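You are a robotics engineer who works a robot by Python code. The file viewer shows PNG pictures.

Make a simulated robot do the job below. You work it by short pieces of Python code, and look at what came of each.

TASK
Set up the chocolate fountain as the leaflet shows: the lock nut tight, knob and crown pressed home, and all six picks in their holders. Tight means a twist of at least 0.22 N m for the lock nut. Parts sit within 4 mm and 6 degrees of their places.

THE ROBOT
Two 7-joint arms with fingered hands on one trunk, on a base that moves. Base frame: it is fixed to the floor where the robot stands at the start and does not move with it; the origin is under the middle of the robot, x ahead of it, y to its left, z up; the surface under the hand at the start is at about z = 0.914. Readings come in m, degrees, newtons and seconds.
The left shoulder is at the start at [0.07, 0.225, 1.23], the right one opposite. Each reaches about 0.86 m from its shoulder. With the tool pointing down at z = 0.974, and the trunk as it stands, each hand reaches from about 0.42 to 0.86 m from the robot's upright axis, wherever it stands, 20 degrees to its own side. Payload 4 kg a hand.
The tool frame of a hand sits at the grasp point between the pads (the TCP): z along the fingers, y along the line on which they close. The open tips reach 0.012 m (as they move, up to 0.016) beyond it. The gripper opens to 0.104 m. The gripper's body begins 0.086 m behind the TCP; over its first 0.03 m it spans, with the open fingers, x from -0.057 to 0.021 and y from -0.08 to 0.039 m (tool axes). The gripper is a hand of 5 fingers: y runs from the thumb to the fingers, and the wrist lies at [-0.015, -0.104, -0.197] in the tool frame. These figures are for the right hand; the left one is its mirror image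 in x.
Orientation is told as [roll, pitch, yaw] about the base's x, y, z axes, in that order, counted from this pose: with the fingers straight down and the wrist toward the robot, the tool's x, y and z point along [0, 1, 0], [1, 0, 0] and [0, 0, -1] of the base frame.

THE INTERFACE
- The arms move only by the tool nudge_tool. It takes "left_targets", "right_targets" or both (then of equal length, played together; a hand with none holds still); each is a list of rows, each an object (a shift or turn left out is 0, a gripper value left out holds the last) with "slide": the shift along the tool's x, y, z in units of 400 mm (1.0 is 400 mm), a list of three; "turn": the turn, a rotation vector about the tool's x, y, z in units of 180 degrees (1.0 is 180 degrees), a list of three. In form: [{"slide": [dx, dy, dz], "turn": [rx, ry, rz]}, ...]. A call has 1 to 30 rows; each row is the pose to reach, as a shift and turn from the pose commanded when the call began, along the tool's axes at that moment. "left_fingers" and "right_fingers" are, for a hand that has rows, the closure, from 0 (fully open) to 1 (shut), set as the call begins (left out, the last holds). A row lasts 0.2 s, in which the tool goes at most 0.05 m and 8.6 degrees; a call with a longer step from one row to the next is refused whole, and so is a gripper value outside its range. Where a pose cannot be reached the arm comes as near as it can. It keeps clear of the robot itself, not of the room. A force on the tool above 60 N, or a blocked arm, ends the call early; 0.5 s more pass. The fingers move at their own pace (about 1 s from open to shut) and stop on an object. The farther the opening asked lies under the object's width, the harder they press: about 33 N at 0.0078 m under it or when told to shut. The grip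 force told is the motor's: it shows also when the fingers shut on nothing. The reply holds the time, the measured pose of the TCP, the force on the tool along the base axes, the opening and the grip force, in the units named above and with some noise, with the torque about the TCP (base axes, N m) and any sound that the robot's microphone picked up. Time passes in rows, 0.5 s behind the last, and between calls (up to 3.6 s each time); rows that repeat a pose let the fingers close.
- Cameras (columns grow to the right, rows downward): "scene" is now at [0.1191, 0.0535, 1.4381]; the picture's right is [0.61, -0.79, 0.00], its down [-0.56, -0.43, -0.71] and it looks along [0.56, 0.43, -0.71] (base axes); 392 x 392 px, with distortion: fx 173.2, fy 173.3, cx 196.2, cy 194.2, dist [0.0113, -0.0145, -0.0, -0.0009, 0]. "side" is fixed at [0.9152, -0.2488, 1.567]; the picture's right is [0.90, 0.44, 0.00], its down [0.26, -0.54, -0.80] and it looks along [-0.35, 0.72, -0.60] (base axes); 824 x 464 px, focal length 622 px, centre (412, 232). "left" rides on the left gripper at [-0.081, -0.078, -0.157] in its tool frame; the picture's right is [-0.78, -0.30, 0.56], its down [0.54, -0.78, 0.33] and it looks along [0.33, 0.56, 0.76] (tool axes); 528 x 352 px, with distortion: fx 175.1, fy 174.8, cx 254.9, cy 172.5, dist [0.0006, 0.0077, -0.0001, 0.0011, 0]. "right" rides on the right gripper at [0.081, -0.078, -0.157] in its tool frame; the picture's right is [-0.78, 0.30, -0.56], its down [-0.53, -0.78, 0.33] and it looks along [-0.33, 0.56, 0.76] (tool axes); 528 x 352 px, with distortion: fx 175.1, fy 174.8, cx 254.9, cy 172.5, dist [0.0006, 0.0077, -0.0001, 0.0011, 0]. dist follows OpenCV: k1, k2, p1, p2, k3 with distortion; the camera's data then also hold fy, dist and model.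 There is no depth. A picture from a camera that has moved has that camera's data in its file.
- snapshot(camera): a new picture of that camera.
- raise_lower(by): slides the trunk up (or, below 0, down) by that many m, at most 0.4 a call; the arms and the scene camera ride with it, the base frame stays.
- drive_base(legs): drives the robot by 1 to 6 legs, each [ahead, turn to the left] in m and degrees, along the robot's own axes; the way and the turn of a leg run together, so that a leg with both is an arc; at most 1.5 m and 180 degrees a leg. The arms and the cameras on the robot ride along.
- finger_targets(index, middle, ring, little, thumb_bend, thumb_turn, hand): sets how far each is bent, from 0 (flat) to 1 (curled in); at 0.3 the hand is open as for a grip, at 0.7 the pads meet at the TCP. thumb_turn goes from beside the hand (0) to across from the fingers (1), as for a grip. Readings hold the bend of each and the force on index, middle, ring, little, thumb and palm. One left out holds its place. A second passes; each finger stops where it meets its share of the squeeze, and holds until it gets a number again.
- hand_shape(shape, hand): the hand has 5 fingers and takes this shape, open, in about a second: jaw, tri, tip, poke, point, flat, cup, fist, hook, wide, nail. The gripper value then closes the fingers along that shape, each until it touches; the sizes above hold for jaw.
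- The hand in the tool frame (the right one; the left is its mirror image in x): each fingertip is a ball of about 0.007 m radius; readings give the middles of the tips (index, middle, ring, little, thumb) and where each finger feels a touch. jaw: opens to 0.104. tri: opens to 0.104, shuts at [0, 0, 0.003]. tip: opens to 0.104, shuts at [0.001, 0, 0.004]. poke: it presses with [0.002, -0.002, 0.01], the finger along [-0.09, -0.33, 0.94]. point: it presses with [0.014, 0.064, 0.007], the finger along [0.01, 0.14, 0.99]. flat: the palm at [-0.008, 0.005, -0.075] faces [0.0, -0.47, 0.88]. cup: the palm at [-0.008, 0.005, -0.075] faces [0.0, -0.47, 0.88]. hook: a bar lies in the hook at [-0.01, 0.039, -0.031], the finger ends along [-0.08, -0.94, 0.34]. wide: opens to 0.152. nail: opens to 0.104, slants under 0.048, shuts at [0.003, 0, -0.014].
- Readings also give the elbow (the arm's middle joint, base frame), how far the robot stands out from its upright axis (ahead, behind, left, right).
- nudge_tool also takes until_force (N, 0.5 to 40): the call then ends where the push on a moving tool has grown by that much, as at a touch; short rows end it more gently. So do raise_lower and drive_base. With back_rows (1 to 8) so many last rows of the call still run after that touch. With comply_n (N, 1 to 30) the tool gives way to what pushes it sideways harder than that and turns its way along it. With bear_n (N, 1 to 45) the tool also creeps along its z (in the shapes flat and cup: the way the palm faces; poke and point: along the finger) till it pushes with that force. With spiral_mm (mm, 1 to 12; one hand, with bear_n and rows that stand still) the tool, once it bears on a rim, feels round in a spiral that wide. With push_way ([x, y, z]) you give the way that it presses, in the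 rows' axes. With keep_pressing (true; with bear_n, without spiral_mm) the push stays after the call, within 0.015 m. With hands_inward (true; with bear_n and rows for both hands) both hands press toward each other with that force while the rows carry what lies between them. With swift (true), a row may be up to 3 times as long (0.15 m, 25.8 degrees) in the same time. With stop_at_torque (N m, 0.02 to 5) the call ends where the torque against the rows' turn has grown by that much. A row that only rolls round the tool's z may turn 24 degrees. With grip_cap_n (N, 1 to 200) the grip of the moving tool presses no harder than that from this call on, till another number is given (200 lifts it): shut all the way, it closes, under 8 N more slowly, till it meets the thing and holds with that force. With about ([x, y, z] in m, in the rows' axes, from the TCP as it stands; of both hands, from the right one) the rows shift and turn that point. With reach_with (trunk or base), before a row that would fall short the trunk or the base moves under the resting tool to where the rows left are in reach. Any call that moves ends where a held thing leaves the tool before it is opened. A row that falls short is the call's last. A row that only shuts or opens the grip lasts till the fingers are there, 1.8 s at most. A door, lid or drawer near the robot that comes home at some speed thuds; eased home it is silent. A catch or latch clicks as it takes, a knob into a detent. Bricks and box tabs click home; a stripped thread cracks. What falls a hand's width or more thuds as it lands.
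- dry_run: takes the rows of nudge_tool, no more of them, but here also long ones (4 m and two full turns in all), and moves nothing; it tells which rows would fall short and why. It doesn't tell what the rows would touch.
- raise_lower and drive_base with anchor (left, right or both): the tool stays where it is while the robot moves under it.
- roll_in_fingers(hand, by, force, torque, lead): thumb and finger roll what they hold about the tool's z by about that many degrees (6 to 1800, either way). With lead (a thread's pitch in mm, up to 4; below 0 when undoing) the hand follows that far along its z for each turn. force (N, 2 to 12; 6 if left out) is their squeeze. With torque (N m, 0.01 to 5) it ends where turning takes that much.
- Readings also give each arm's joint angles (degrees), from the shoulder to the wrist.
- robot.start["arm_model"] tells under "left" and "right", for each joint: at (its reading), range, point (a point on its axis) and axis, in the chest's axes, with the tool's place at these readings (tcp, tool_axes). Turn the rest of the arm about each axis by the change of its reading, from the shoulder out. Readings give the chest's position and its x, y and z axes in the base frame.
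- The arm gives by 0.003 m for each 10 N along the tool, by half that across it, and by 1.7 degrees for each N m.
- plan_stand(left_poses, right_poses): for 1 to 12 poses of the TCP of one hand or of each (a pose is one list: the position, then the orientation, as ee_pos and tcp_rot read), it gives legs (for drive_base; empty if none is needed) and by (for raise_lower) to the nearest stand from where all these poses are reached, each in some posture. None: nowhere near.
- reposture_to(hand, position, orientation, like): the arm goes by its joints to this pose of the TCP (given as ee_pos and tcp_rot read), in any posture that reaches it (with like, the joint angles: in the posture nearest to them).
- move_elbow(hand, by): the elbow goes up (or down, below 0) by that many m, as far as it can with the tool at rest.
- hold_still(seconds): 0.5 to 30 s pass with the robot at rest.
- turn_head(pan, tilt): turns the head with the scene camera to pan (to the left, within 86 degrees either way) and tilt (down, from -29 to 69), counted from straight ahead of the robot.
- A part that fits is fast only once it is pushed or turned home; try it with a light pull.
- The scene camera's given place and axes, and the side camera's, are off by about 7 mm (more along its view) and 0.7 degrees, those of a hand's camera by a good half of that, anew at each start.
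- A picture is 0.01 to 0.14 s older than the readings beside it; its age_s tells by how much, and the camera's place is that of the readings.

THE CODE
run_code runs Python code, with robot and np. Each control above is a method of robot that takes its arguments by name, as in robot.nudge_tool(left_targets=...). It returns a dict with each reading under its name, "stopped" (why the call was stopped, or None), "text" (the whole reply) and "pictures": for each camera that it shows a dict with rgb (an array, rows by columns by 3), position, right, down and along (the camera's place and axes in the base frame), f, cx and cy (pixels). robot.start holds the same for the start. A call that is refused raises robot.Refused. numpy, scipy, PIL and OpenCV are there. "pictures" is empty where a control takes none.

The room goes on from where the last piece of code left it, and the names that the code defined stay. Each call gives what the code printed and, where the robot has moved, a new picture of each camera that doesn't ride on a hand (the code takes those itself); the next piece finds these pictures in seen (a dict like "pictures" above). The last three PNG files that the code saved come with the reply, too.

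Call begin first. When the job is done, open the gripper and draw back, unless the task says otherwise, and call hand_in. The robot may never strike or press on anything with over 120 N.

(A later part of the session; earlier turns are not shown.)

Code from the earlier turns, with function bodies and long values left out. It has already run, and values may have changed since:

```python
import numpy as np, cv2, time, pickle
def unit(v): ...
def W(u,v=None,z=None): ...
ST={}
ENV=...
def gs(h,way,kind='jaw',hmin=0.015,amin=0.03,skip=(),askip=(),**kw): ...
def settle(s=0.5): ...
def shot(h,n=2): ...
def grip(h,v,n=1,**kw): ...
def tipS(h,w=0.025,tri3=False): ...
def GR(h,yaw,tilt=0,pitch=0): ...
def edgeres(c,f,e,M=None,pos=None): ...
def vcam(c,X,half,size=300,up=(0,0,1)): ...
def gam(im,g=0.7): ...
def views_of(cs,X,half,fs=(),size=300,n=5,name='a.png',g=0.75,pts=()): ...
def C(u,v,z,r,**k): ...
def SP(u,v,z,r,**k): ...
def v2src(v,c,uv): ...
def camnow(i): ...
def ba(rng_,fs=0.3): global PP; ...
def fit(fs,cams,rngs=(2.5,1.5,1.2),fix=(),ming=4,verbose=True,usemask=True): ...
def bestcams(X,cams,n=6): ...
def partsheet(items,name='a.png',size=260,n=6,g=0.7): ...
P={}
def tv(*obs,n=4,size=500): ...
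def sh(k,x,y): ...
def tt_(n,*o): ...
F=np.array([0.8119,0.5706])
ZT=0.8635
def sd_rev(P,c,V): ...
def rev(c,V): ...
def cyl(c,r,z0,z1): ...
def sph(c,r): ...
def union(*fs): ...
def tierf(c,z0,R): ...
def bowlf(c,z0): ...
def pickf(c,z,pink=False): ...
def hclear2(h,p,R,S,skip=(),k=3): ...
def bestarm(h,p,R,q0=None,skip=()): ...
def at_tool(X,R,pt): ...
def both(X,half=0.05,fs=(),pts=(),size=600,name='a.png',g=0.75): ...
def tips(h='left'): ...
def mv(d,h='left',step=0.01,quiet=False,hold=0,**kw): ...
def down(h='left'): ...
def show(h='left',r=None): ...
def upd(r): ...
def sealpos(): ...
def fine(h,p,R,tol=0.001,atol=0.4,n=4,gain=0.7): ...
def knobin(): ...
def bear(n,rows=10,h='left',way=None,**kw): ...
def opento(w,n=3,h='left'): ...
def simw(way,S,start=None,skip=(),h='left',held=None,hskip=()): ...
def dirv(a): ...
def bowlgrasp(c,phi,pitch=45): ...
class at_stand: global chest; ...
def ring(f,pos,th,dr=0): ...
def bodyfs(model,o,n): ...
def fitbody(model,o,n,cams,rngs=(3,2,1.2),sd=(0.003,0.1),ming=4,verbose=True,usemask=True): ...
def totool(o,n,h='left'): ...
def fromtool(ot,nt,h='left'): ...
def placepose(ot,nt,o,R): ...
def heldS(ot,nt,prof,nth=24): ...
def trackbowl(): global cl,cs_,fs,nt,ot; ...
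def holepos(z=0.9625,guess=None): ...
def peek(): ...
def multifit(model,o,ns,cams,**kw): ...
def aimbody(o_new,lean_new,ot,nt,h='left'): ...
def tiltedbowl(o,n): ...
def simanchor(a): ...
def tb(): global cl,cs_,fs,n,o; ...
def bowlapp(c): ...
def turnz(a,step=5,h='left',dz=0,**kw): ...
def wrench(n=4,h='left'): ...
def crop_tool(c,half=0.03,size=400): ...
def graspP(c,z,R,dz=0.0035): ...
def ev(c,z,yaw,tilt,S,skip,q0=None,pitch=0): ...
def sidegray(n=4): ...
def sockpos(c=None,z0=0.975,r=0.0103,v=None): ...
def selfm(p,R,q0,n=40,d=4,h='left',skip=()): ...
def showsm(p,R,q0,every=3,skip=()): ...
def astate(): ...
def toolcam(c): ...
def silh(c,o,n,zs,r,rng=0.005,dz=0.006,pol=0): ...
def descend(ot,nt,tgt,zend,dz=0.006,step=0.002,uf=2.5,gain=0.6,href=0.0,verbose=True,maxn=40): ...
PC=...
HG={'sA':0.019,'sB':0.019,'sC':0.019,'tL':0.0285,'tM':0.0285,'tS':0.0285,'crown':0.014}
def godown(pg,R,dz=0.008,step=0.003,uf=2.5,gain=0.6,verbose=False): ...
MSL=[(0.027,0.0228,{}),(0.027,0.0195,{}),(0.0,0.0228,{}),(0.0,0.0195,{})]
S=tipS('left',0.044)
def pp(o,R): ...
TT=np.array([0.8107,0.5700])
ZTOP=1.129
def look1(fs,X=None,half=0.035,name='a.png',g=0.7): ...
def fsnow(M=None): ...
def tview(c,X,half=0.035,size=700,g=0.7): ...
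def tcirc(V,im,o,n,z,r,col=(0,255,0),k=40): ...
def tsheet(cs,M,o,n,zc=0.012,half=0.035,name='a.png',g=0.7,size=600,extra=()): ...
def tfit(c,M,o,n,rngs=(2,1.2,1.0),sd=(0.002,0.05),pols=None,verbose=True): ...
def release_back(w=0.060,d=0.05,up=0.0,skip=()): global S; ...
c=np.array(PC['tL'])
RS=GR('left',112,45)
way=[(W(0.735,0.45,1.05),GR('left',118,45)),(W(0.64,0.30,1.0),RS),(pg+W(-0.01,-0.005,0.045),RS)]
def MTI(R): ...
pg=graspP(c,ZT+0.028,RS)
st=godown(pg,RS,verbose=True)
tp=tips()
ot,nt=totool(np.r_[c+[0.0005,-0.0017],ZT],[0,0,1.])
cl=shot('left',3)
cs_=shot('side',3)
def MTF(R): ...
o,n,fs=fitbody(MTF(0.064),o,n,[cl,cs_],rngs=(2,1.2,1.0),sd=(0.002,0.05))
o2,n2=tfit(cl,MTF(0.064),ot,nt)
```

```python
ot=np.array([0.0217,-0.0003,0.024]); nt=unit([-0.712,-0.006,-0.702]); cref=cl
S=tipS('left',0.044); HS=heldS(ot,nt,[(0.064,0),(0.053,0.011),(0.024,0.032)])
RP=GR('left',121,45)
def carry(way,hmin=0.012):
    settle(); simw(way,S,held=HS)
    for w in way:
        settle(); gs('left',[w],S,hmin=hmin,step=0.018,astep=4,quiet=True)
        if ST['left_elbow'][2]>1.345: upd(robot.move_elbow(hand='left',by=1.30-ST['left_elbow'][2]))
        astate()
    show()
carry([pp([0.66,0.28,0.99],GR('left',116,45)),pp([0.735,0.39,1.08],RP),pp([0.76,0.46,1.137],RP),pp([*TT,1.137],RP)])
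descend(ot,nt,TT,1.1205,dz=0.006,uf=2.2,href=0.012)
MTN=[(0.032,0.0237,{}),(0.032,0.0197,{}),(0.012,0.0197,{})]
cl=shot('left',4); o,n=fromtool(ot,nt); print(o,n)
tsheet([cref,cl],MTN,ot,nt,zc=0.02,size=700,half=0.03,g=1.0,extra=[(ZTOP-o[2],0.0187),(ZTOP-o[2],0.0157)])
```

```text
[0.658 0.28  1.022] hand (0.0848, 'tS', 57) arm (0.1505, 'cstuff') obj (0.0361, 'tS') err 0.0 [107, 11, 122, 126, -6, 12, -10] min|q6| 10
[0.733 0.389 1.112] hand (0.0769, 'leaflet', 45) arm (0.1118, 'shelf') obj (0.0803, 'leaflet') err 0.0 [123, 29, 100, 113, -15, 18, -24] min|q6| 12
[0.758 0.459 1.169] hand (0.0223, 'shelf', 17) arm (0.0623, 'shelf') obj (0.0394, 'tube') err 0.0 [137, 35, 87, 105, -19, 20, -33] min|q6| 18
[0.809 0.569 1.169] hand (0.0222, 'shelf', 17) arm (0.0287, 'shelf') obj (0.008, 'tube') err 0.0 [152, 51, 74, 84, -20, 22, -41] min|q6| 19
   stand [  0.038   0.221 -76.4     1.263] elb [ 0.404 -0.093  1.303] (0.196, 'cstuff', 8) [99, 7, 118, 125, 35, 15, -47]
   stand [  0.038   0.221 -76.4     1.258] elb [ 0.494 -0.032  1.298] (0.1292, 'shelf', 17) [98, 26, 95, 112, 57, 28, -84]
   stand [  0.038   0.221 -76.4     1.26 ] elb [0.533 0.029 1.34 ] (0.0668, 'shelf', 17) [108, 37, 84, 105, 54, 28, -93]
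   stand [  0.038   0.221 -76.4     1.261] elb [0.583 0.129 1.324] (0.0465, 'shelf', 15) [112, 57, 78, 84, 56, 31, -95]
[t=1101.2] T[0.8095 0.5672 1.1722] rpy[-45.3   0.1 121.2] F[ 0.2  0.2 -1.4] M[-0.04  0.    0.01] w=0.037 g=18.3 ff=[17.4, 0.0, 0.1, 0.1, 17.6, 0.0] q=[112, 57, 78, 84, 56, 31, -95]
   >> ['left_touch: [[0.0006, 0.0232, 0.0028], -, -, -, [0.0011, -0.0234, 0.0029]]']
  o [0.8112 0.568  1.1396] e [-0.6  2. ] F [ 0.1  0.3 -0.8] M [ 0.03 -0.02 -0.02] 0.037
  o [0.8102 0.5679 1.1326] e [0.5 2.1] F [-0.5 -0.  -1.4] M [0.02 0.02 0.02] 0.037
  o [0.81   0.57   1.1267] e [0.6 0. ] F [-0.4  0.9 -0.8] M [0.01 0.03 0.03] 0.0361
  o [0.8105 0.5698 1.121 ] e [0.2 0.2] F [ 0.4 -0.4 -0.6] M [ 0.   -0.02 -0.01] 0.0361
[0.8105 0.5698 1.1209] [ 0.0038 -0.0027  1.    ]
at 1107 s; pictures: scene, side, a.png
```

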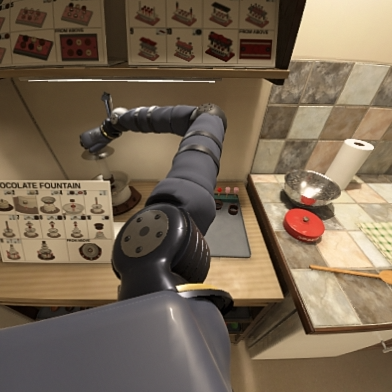

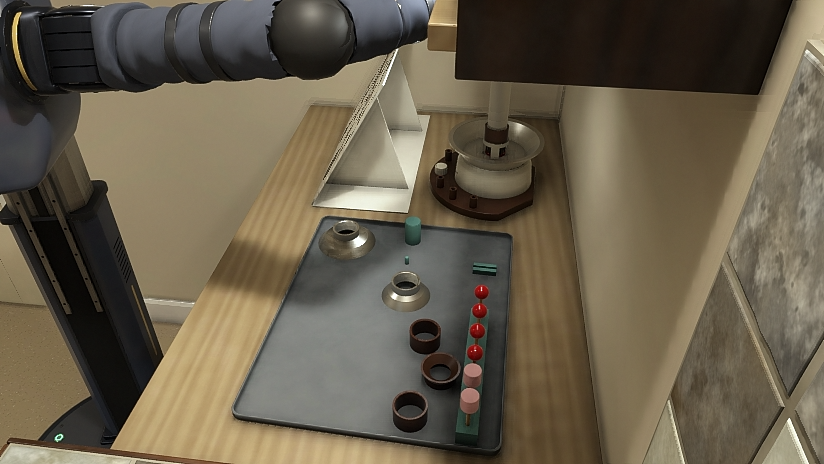

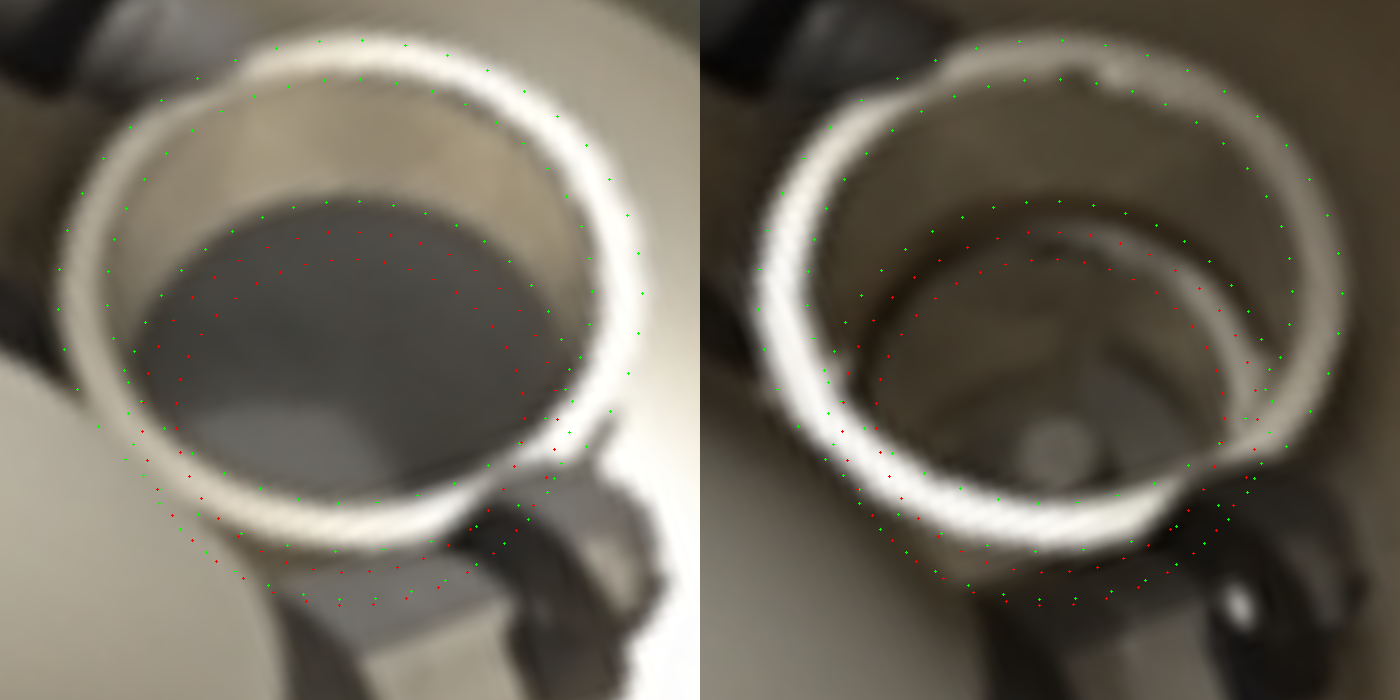

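```python
tg=np.array([0.8108,0.5705])
st=descend(ot,nt,tg,1.106,dz=0.004,step=0.001,uf=2.2,gain=0.6,href=0.012)
print(st,wrench(2)); cl=shot('left',4); o,n=fromtool(ot,nt); print(o,n)
tsheet([cl],MTN,ot,nt,zc=0.02,size=700,half=0.03,g=0.8,extra=[(ZTOP-o[2],0.0187),(ZTOP-o[2],0.0157)])
```

```text
o [0.8105 0.5698 1.1209] e [0.3 0.7] F [-1.  -0.4 -0.8] M [ 0.01 -0.01  0.  ] 0.0361
  o [0.8118 0.5721 1.1172] e [-1.1 -1.6] F [-0.8  0.1 -2.2] M [-0.01  0.01  0.03] 0.0361
  o [0.8114 0.5706 1.1135] e [-0.6 -0. ] F [ 0.5  0.2 -1.5] M [-0.03  0.    0.  ] 0.0362
  o [0.8107 0.5703 1.108 ] e [0.1 0.2] F [ 0.5  0.2 -1.2] M [ 0.02 -0.01 -0.02] 0.0362
  o [0.8108 0.5702 1.1071] e [-0.1  0.3] F [ 0.4  0.5 -1. ] M [ 0.    0.01 -0.03] 0.0362
  o [0.8105 0.5713 1.1061] e [ 0.3 -0.8] F [ 0.3 -0.1 -0.9] M [ 0.01 -0.03 -0.05] 0.0362
False (array([-0.1,  0. , -1.2]), array([0.003, 0.009, 0.015]))
[0.8105 0.5713 1.1061] [ 0.0038 -0.0027  1.    ]
at 1118 s; pictures: scene, side, a.png
```

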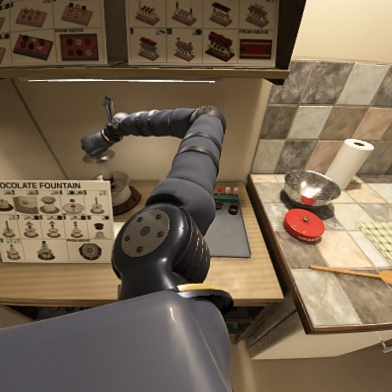

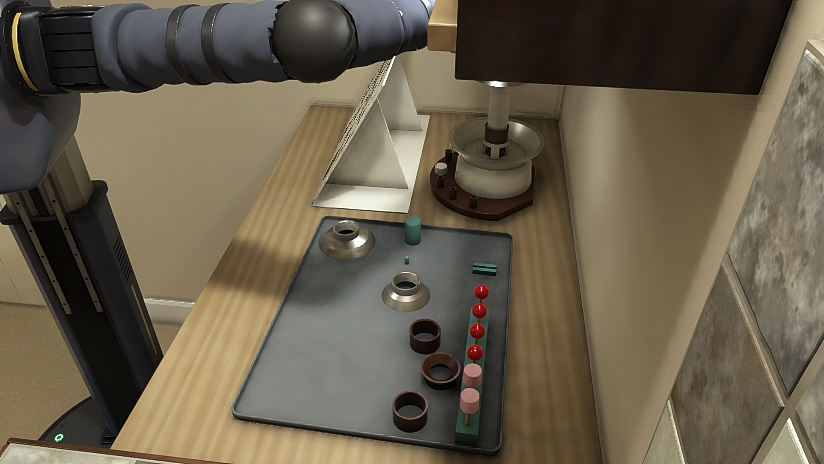

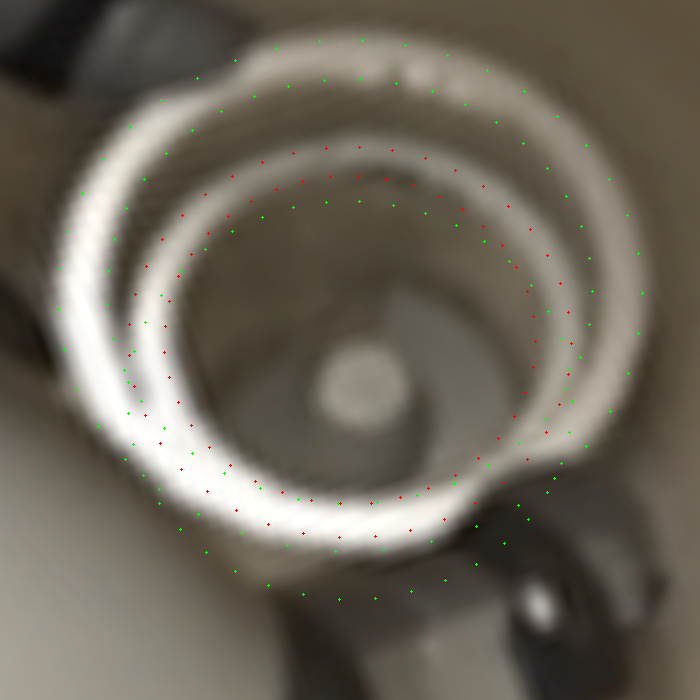

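```python
tg=np.array([0.8108,0.5707])
st=descend(ot,nt,tg,1.075,dz=0.011,step=0.003,uf=3.0,gain=0.5,href=0.02,verbose=False)
if not st: st=descend(ot,nt,tg,0.992,dz=0.018,step=0.004,uf=3.5,gain=0.5,href=0.02)
if not st: st=descend(ot,nt,tg,0.975,dz=0.005,step=0.0015,uf=3.0,gain=0.5,href=0.02)
print(st,wrench(2),fromtool(ot,nt)); astate()
o,n=fromtool(ot,nt)
cl,cs_=both(np.r_[F,0.99],0.09,bodyfs(MTF(0.064),o,n),size=700)
```

```text
o [0.8121 0.57   1.0754] e [-1.4  0.8] F [-0.3 -0.3 -0.8] M [ 0.02 -0.03  0.03] 0.0362
  o [0.8115 0.5704 1.0587] e [-0.7  0.3] F [ 0.   0.7 -0.7] M [-0.02  0.05 -0.01] 0.0362
  o [0.8106 0.571  1.0402] e [ 0.2 -0.2] F [-0.6 -0.2 -1.5] M [-0.01  0.03 -0.02] 0.0362
  o [0.8087 0.5714 1.0217] e [ 2.  -0.6] F [ 0.1  0.7 -0.8] M [-0.01  0.    0.01] 0.036
  o [0.8117 0.5717 1.0031] e [-1. -1.] F [ 0.8 -0.6 -1.6] M [-0.02  0.02 -0.02] 0.036
  o [0.8109 0.5697 0.9929] e [-0.2  1.1] F [ 0.2  0.2 -0.9] M [ 0.02 -0.01  0.01] 0.036
  o [0.8112 0.5697 0.9924] e [-0.5  1.1] F [ 0.1  0.2 -1. ] M [ 0.01 -0.03 -0.01] 0.036
  o [0.8111 0.5698 0.9924] e [-0.4  0.9] F [ 0.3  0.1 -0.7] M [-0.02  0.05 -0.01] 0.036
  o [0.8091 0.5708 0.9858] e [ 1.6 -0.1] F [-0.7 -0.1 -0.9] M [-0.02 -0.02  0.02] 0.036
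[t=1138.3] T[0.8074 0.5701 1.0178] rpy[-45.3   0.1 121.1] F[0.2 0.3 0.8] M[0.01 0.01 0.03] w=0.036 g=18.4 ff=[18.0, 0.0, 0.1, 0.0, 18.2, 0.0] q=[91, 63, 111, 80, 48, 17, -77]
   >> ['left_touch: [[0.0004, 0.0223, 0.0045], -, -, -, [0.0002, -0.0244, 0.0027]]', "stopped in row 3 (left hand): the force on the tool changed by as much as was asked; the commanded pose now lies on the row's line, as far along as the tool got"]
True (array([ 0.2, -0.3,  1.2]), array([0.005, 0.014, 0.015])) (array([0.8092, 0.5707, 0.9854]), array([ 0.0038, -0.0027,  1.    ]))
   stand [  0.038   0.221 -76.4     1.261] elb [0.593 0.149 1.253] (0.0875, 'leaflet', 17) [91, 63, 111, 80, 48, 17, -77]
at 1140 s; pictures: scene, side, a.png
```

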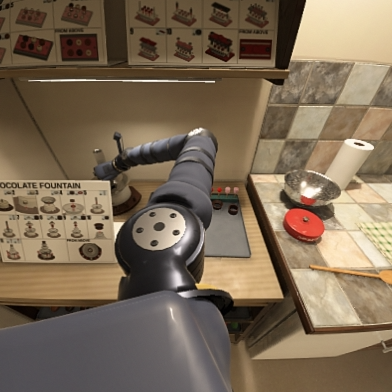

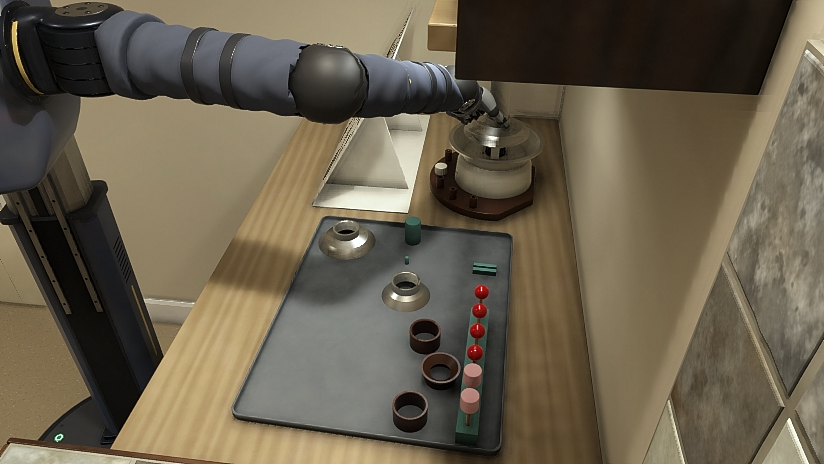

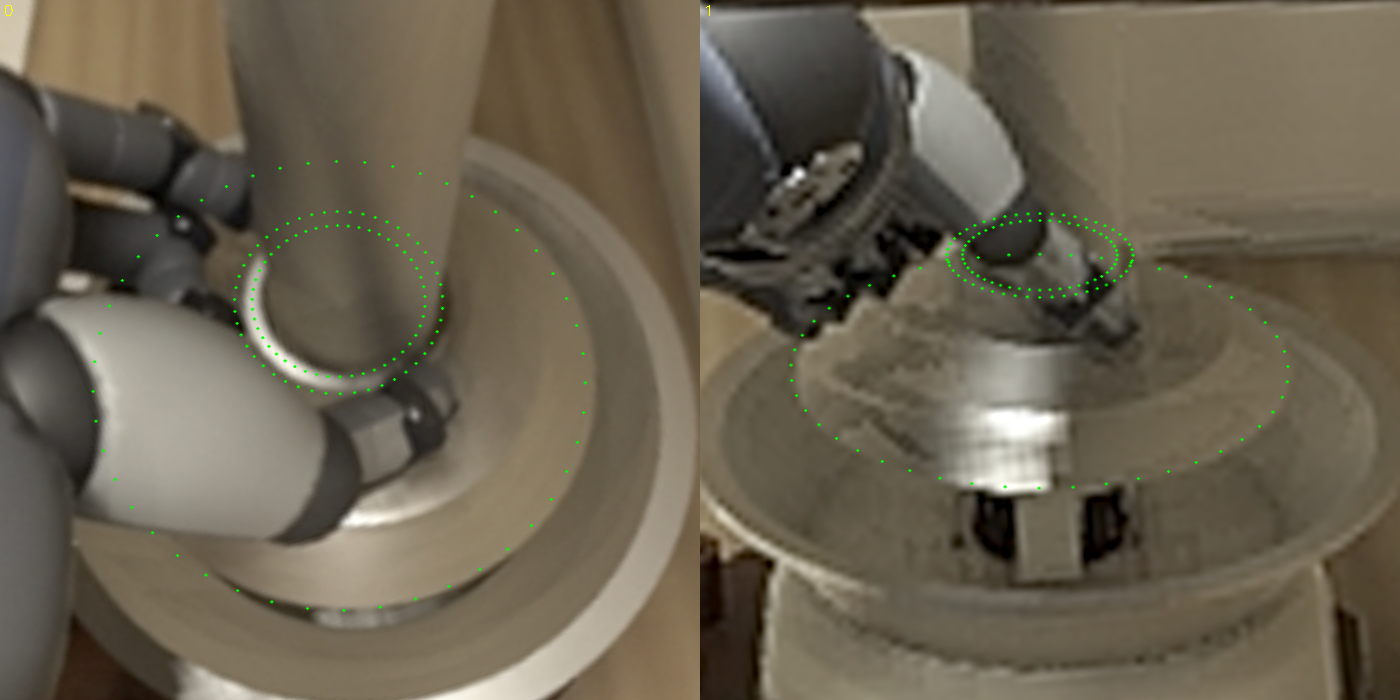

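```python
ENV['tL']=tierf(F,0.9852,0.064)
release_back(skip=('tL',))
cl,cs_=both(np.r_[F,1.0],0.09,bodyfs(MTF(0.064),np.r_[F,0.985],[0,0,1]),size=600)
S=tipS('left',0.060)
for nme in('sB','sC','crown'):
    for yaw in(30,45,60,70,80,90):
        R=GR('left',yaw,45); print(nme,yaw,hclear2('left',graspP(PC[nme],ZT+HG[nme]+0.001,R),R,S if nme!='crown' else tipS('left',0.068),(nme,),2),ev(PC[nme],ZT+0.02,yaw,45,S,(nme,),q0=[81,-2,130,107,33,-3,-42])[1:])
```

```text
[t=1146.1] T[0.7794 0.5523 1.0542] rpy[-45.3   0.1 121.1] F[ 0.3 -0.9 -0.2] M[-0.01  0.   -0.01] w=0.0588 g=0.1 ff=[0.0, 0.1, 0.0, 0.1, 0.1, 0.1] q=[106, 57, 100, 92, 50, 13, -86]
   sim ((0.0115, 'tube', 57), (0.082, 'leaflet', 17), np.float64(0.0), array([106.,  57., 100.,  92.,  51.,  13., -87.])) now arm (0.0834, 'leaflet', 17)
sB 30 [(-2.6, 'tS', 44), (10.1, 'tray', 46)] ((102, 'cstuff'), [74, 17, 134, 115, 5, -70, -50], 0.0)
sB 45 [(-3.7, 'tS', 44), (10.1, 'tray', 46)] ((109, 'tray'), [80, 12, 137, 117, 12, -53, -49], 0.0)
sB 60 [(9.1, 'tS', 44), (10.1, 'tray', 46)] ((101, 'cstuff'), [83, 6, 137, 115, 22, -33, -48], 0.0)
sB 70 [(10.1, 'tray', 46), (13.6, 'table', 46)] ((90, 'cstuff'), [83, 2, 135, 112, 28, -18, -45], 0.0001)
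sB 80 [(9.0, 'crown', 57), (10.1, 'tray', 46)] ((76, 'cstuff'), [81, -2, 130, 107, 33, -3, -42], 0.0001)
sB 90 [(3.7, 'crown', 57), (10.1, 'tray', 46)] ((62, 'cstuff'), [78, -4, 125, 102, 38, 14, -38], 0.0001)
sC 30 [(3.9, 'crown', 39), (10.1, 'tray', 46)] ((87, 'cstuff'), [83, 2, 134, 110, 10, -48, -52], 0.0)
sC 45 [(5.4, 'crown', 26), (10.1, 'tray', 46)] ((72, 'cstuff'), [84, -5, 133, 108, 21, -28, -50], 0.0)
sC 60 [(5.9, 'crown', 26), (10.1, 'tray', 46)] ((45, 'cstuff'), [81, -11, 128, 102, 30, -6, -45], 0.0)
sC 70 [(7.5, 'crown', 27), (10.1, 'tray', 46)] ((24, 'cstuff'), [78, -14, 122, 97, 35, 10, -41], 0.0)
sC 80 [(10.1, 'tray', 46), (10.6, 'crown', 28)] ((3, 'cstuff'), [75, -15, 116, 90, 38, 26, -36], 0.0)
sC 90 [(-16.9, 'cstuff', 0), (10.1, 'tray', 46)] ((-19, 'cstuff'), [73, -13, 112, 83, 38, 41, -29], 0.0)
crown 30 [(-19.9, 'sB', 47), (-10.1, 'rack', 28)] ((109, 'tray'), [80, 14, 133, 109, 3, -57, -52], 0.0)
crown 45 [(-21.9, 'sB', 46), (-3.3, 'rack', 28)] ((101, 'cstuff'), [84, 8, 135, 109, 14, -40, -51], 0.0001)
crown 60 [(-15.8, 'sB', 46), (5.1, 'tray', 46)] ((83, 'cstuff'), [84, 2, 132, 105, 24, -19, -49], 0.0)
crown 70 [(-7.8, 'sB', 39), (3.5, 'sC', 55)] ((65, 'cstuff'), [81, -2, 128, 101, 30, -4, -45], 0.0)
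crown 80 [(-0.3, 'sB', 39), (0.9, 'sC', 55)] ((48, 'cstuff'), [78, -5, 123, 96, 35, 12, -41], 0.0)
crown 90 [(-5.2, 'sB', 26), (1.7, 'sC', 55)] ((32, 'cstuff'), [75, -5, 117, 89, 38, 28, -35], 0.0)
at 1147 s; pictures: scene, side, a.png
```

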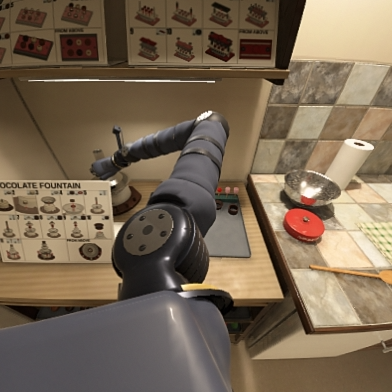

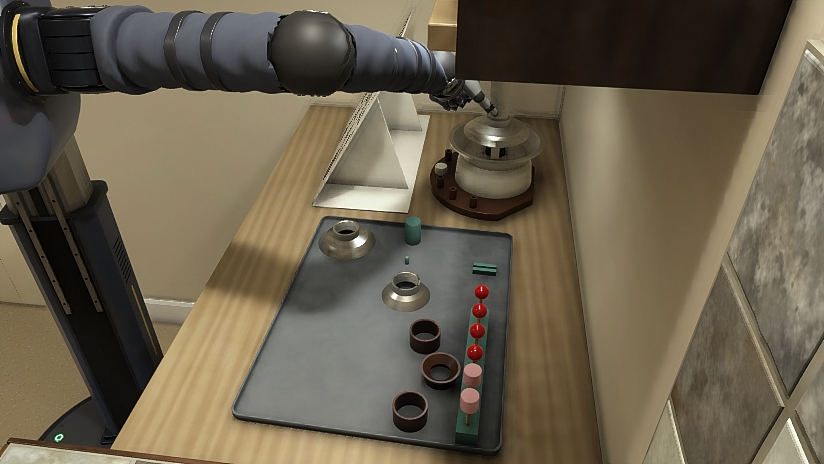

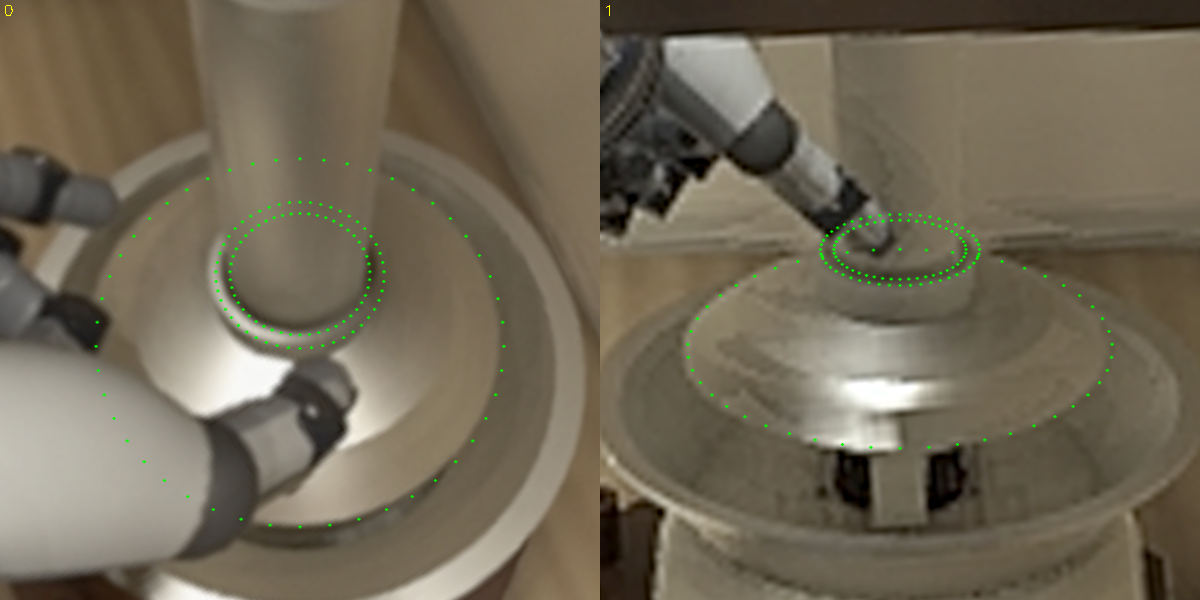

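```python
def travel(way,hmin=0.012,amin=0.03,emax=1.345):
    settle(); simw(way,S)
    for w in way:
        settle(); gs('left',[w],S,hmin=hmin,amin=amin,step=0.02,astep=4,quiet=True)
        if ST['left_elbow'][2]>emax: upd(robot.move_elbow(hand='left',by=emax-0.045-ST['left_elbow'][2]))
        astate()
    show()
c=np.array(PC['sB']); RS=GR('left',72,45); pg=graspP(c,ZT+0.020,RS)
travel([(W(0.735,0.44,1.06),GR('left',118,45)),(W(0.71,0.27,1.0),GR('left',95,45)),(pg+W(-0.005,0,0.05),RS)])
cl,cs_=both(np.r_[c,0.88],0.06,bodyfs(MSL[:3],np.r_[c,ZT],[0,0,1]),size=600)
```

```text
[0.735 0.44  1.06 ] hand (0.0272, 'tube', 28) arm (0.086, 'leaflet') obj (9,) err 0.0002 [108, 38, 104, 111, 52, 8, -85] min|q6| 8
[0.71 0.27 1.  ] hand (0.0471, 'leaflet', 43) arm (0.1334, 'shelf') obj (9,) err 0.0002 [112, 24, 126, 125, 51, -19, -85] min|q6| 1
[0.714 0.116 0.936] hand (0.0375, 'sB', 28) arm (0.1529, 'cstuff') obj (9,) err 0.0 [104, 14, 142, 118, 50, -29, -85] min|q6| 20
   stand [  0.038   0.221 -76.4     1.261] elb [0.538 0.031 1.336] (0.1301, 'shelf', 8) [109, 38, 104, 112, 51, 6, -84]
   stand [  0.038   0.221 -76.4     1.265] elb [ 0.445 -0.073  1.303] (0.2028, 'cstuff', 8) [99, 15, 123, 125, 6, -12, -31]
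   stand [  0.038   0.221 -76.4     1.265] elb [ 0.346 -0.114  1.239] (0.1144, 'cstuff', 10) [88, -2, 129, 118, 11, -15, -28]
[t=1157.5] T[0.7126 0.1145 0.9369] rpy[-45.1   0.4  72.3] F[-0.7  0.2  0.5] M[ 0.    0.   -0.02] w=0.0589 g=0.1 ff=[0.0, 0.1, 0.0, 0.0, 0.1, 0.0] q=[88, -2, 129, 118, 11, -15, -28]
at 1159 s; pictures: scene, side, a.png
```

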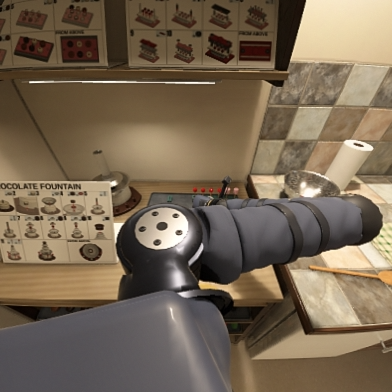

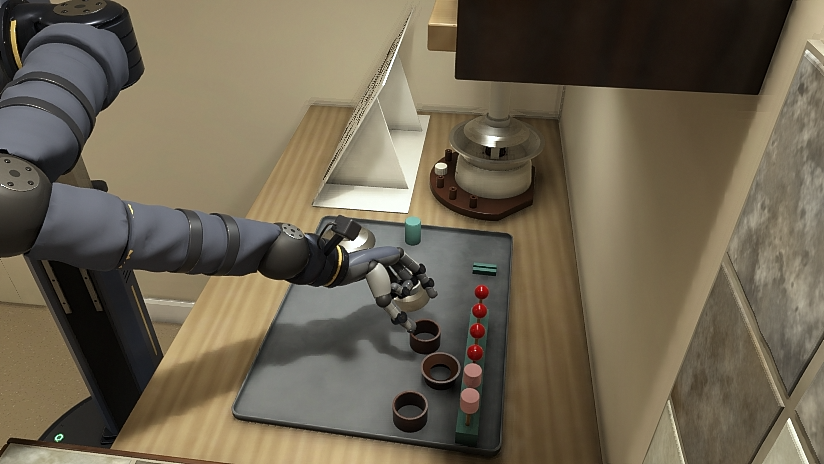

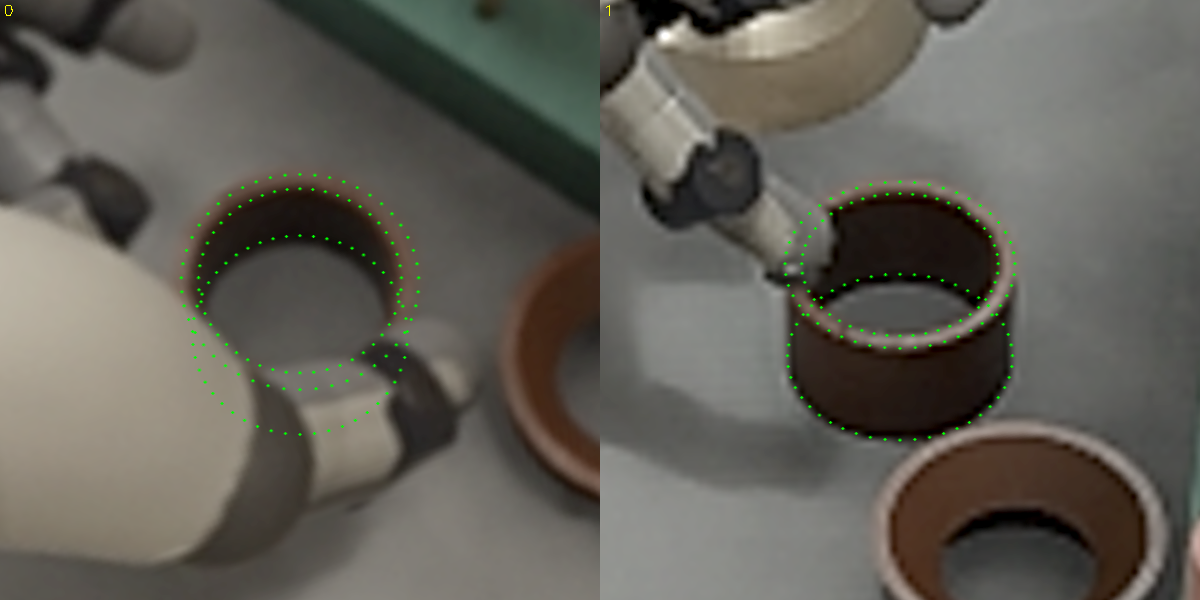

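```python
def pick_ring(name,c,pg,R,cap=14,lift=(0,0,0.05)):
    global ot,nt
    settle(); gs('left',[(pg+[0,0,0.026],R)],S,hmin=0.003,step=0.008,quiet=True)
    st=godown(pg,R)
    if st: raise RuntimeError('touched on the way down')
    tp=tips(); print('tips mid',tp[[0,4]].mean(0).round(4),c)
    grip('left',1.0,7,grip_cap_n=7); grip('left',1.0,3,grip_cap_n=cap); show()
    ENV.pop(name,None)
    settle(); ot,nt=totool(np.r_[c,ZT],[0,0,1.]); print(ot,nt)
    mv([0,0,0.012],step=0.004,quiet=True,until_force=5); mv(lift,step=0.01)
pick_ring('sB',c,pg,RS,lift=(-0.005,0.005,0.05))
cref=shot('left',3); cs_=shot('side',3); o,n=fromtool(ot,nt)
MSF=[(0.027,0.0228,{}),(0.027,0.0195,{'pol':-1}),(0.0,0.0195,{'pol':1,'arc':(0,70)})]
o,n,fs=fitbody(MSF,o,n,[cref,cs_],rngs=(2,1.2,1.0),sd=(0.0015,0.04),usemask=False); print(totool(o,n))
views_of([cref,cs_],o+[0,0,0.015],0.045,bodyfs(MSL,o,n),600,2)
tsheet([cref],MSL,ot,nt,name='b.png')
```

```text
end err [-0.9  1.  -0.6]
tips mid [0.7218 0.1136 0.8844] [0.7211 0.1151]
[t=1168.1] T[0.7197 0.1148 0.8867] rpy[-45.    0.3  71.8] F[-0.3  0.1 -0.4] M[-0.01 -0.01  0.  ] w=0.0388 g=14.2 ff=[13.6, 0.1, 0.0, 0.0, 13.7, 0.0] q=[81, -1, 131, 111, 16, -14, -29]
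   >> ['left_touch: [[-0.0013, 0.022, 0.0032], -, -, -, [-0.0001, -0.0226, 0.0031]]']
[0.0154 0.0007 0.0174] [-0.7071 -0.0052 -0.7071]
[t=1171.3] T[0.7143 0.1185 0.9513] rpy[-45.1   0.3  71.7] F[ 0.1 -0.9  0. ] M[-0.03  0.    0.  ] w=0.0388 g=14.4 ff=[13.7, 0.1, 0.1, 0.0, 13.7, 0.0] q=[91, -1, 128, 120, 10, -17, -31]
   >> ['left_touch: [[0.0, 0.0214, 0.0037], -, -, -, [0.0003, -0.023, 0.0039]]']
body [0.7156 0.1178 0.9273] lean deg (u,v) [-0.7 -0.8] n 172 med 0.19
(array([0.0158, 0.0001, 0.0176]), array([-0.703 , -0.0222, -0.7108]))
at 1172 s; pictures: scene, side, a.png, b.png
```

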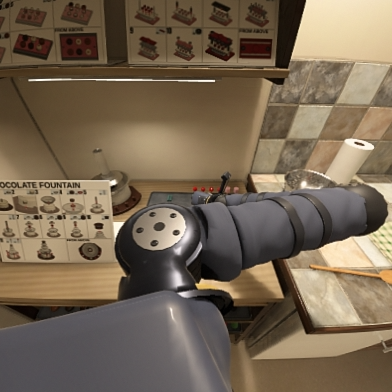

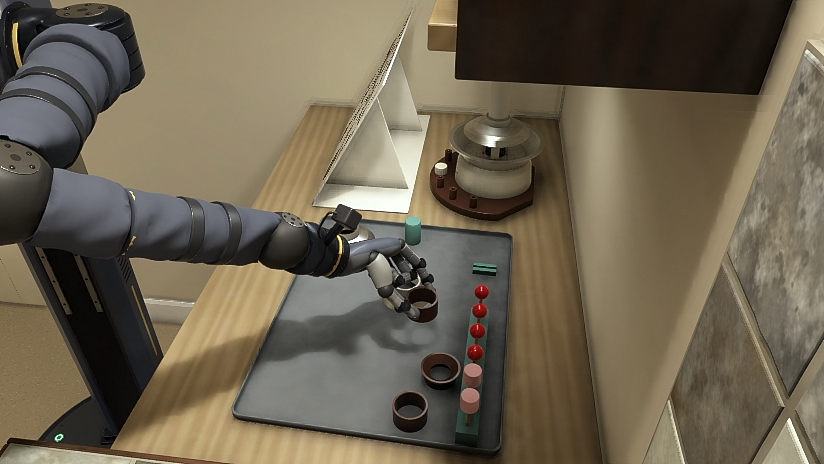

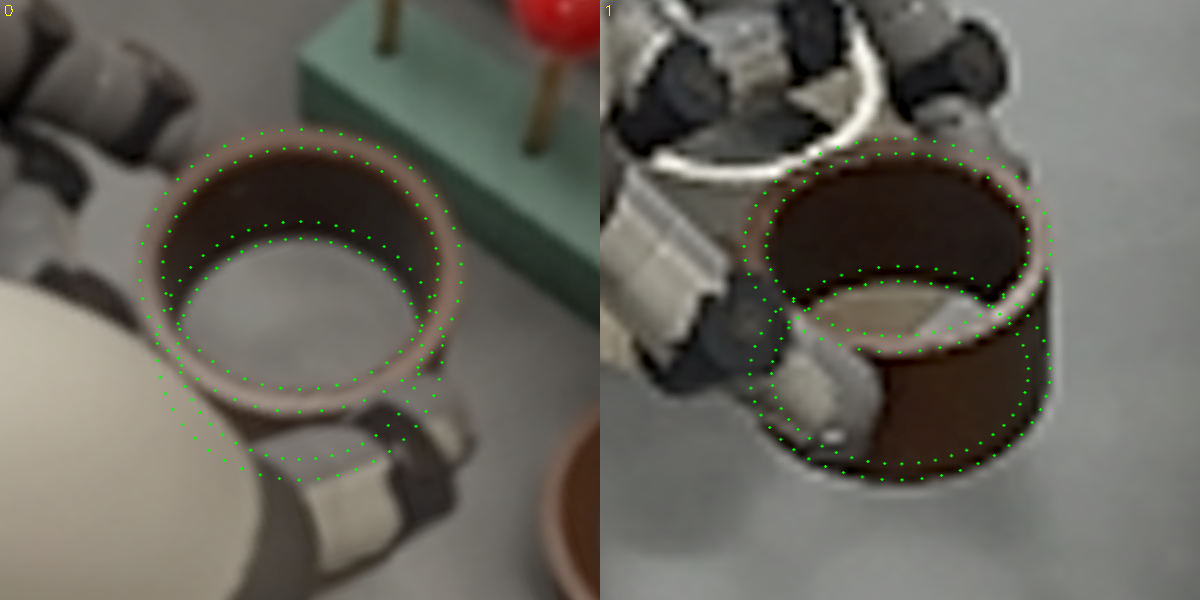

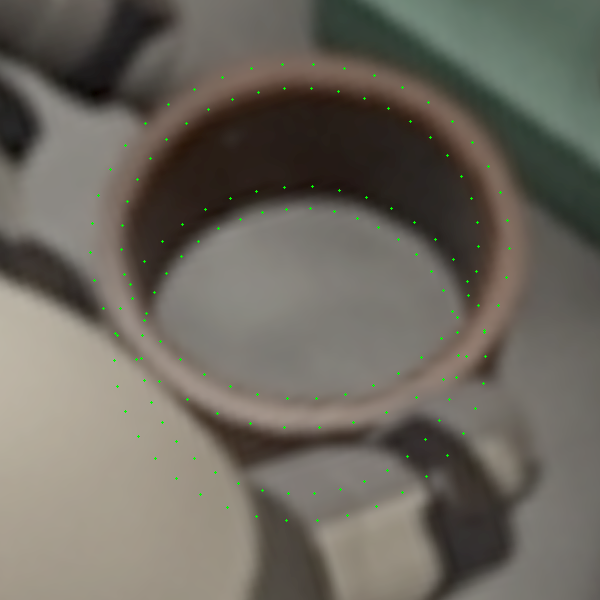

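```python
ot=np.array([0.0158,0.0002,0.0176]); nt=unit([-0.705,-0.01,-0.709])
S=tipS('left',0.044); HS=heldS(ot,nt,[(0.023,0),(0.023,0.027)])
carry([pp([0.71,0.27,1.0],GR('left',97,45)),pp([0.745,0.40,1.08],RP),pp([0.77,0.49,1.139],RP),pp([*TT,1.139],RP)])
tg=np.array([0.8104,0.5708])
descend(ot,nt,tg,1.1325,dz=0.003,uf=2.2)
def lookin(M,zc=0.015,g=0.7):
    global cl
    cl=shot('left',4); o,n=fromtool(ot,nt); print(o,n)
    tsheet([cref,cl],M,ot,nt,zc=zc,size=700,half=0.03,g=g,extra=[(ZTOP-o[2],0.0187),(ZTOP-o[2],0.0157)])
lookin([MSL[1],MSL[3]])
```

```text
[0.709 0.27  1.024] hand (0.0531, 'tS', 46) arm (0.1347, 'cstuff') obj (0.0482, 'rack') err 0.0 [105, 15, 119, 126, 4, -7, -33] min|q6| 7
[0.744 0.399 1.104] hand (0.0738, 'leaflet', 43) arm (0.1101, 'shelf') obj (0.1063, 'plug') err 0.0 [119, 31, 100, 110, 1, 18, -37] min|q6| 0
[0.769 0.489 1.163] hand (0.0278, 'shelf', 17) arm (0.0574, 'shelf') obj (0.0491, 'tube') err 0.0 [135, 40, 84, 100, -4, 18, -48] min|q6| 17
[0.81  0.569 1.163] hand (0.025, 'tube', 28) arm (0.0323, 'shelf') obj (0.01, 'tube') err 0.0 [145, 53, 75, 83, -4, 21, -53] min|q6| 18
   stand [  0.038   0.221 -76.4     1.26 ] elb [ 0.44  -0.066  1.332] (0.2187, 'shelf', 10) [105, 15, 119, 126, 3, -7, -32]
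   stand [  0.038   0.221 -76.4     1.259] elb [ 0.502 -0.023  1.293] (0.1307, 'shelf', 16) [98, 28, 96, 110, 57, 28, -84]
   stand [  0.038   0.221 -76.4     1.258] elb [0.551 0.053 1.345] (0.0668, 'shelf', 16) [110, 42, 83, 100, 55, 28, -95]
   stand [  0.038   0.221 -76.4     1.262] elb [0.59  0.134 1.326] (0.0505, 'shelf', 14) [112, 58, 79, 83, 57, 31, -95]
[t=1184.2] T[0.8117 0.5713 1.1619] rpy[-44.6   0.7 121.1] F[-0.8  0.6  1.2] M[ 0.03 -0.   -0.01] w=0.0376 g=13.6 ff=[13.7, 0.0, 0.0, 0.1, 13.7, 0.0] q=[112, 58, 79, 83, 57, 31, -95]
   >> ['left_touch: [[-0.0002, 0.0211, 0.0045], -, -, -, [-0.0009, -0.0231, 0.0036]]']
  o [0.8124 0.5721 1.1379] e [-2.  -1.3] F [-1.1  0.2  0.3] M [-0.01 -0.01 -0.02] 0.0376
  o [0.8104 0.5687 1.1372] e [0.  2.1] F [0.  0.1 0.1] M [ 0.01 -0.01  0.  ] 0.0374
  o [0.8102 0.5709 1.1319] e [ 0.2 -0.1] F [-0.8  0.3 -0.6] M [-0.01  0.    0.03] 0.0374
[0.8101 0.5709 1.1321] [0.0018 0.0016 1.    ]
at 1188 s; pictures: scene, side, a.png
```

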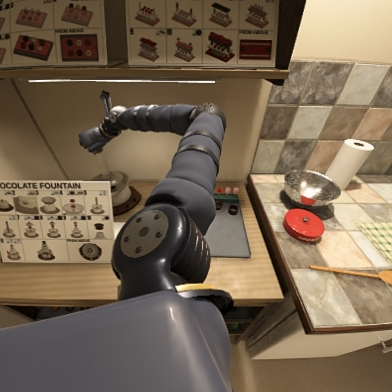

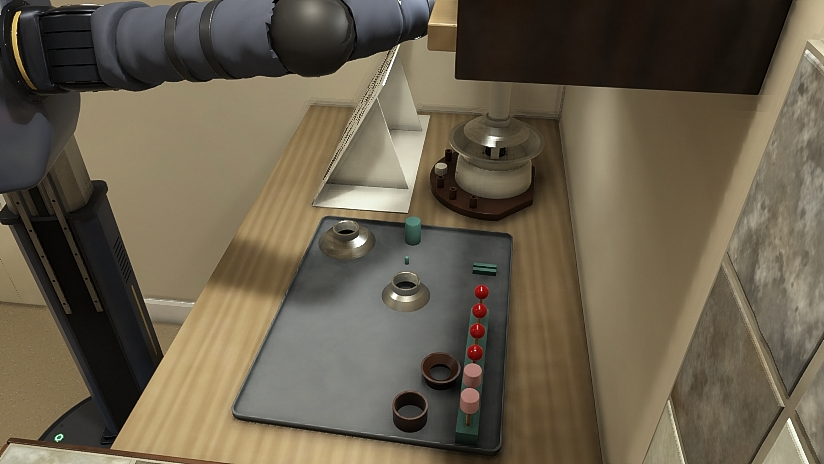

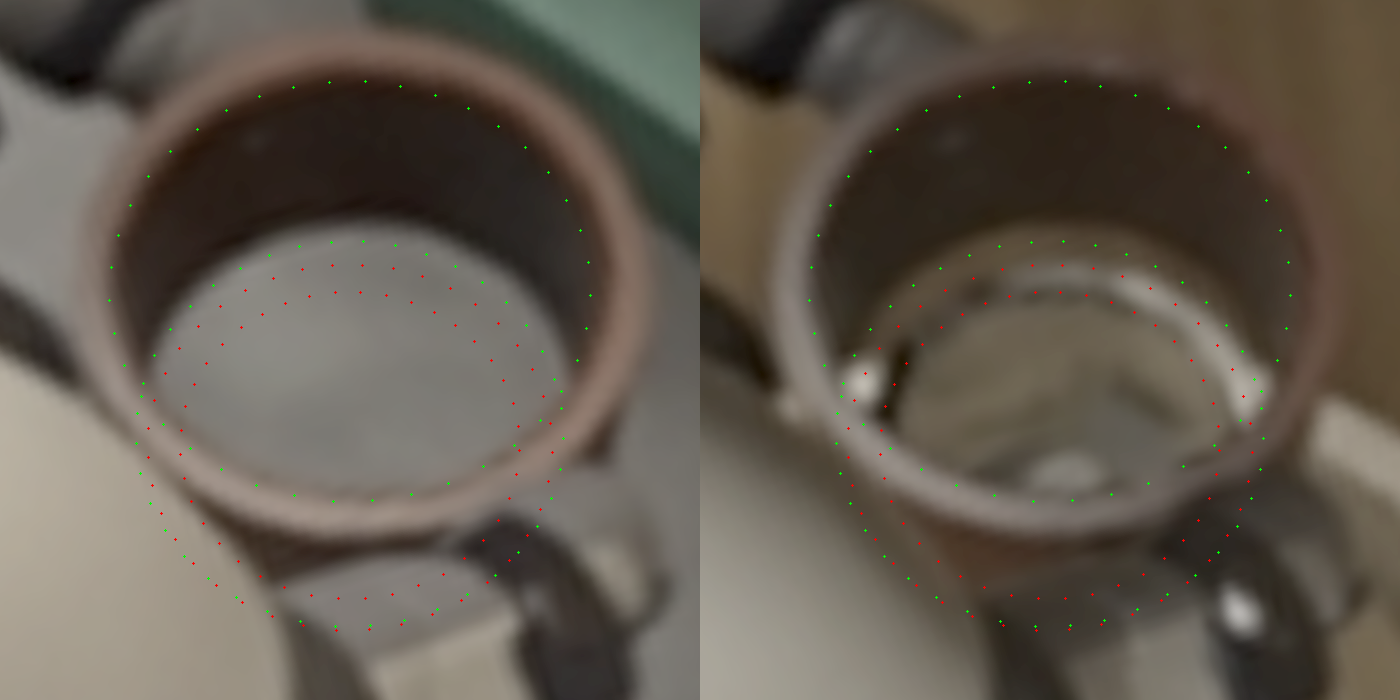

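```python
tg=np.array([0.8106,0.5698])
st=descend(ot,nt,tg,1.118,dz=0.003,step=0.001,uf=2.2,gain=0.6)
print(st,wrench(2)); lookin([MSL[1],MSL[3]])
```

```text
o [0.8101 0.5709 1.1321] e [ 0.5 -1.1] F [ 0.1 -1.   0.3] M [-0.01 -0.02  0.  ] 0.0374
  o [0.8107 0.5689 1.1306] e [-0.1  0.9] F [0.  0.9 0.2] M [0.02 0.03 0.02] 0.0372
  o [0.8111 0.5707 1.1266] e [-0.5 -0.9] F [ 0.1 -0.  -1.1] M [ 0.03  0.01 -0.01] 0.0371
  o [0.8101 0.5697 1.1233] e [0.5 0.1] F [-0.2 -0.   0. ] M [ 0.01 -0.01  0.01] 0.0371
  o [0.8107 0.5699 1.1208] e [-0.1 -0.1] F [ 0.6  0.1 -0.8] M [-0.03 -0.01  0.03] 0.0369
  o [0.8109 0.5697 1.118 ] e [-0.3  0.1] F [ 1.1 -0.8 -0.2] M [-0.02  0.01 -0.02] 0.0369
False (array([ 0.5,  0.6, -0.8]), array([-0.013, -0.006,  0.015]))
[0.811  0.5695 1.118 ] [0.0018 0.0016 1.    ]
at 1198 s; pictures: scene, side, a.png
```

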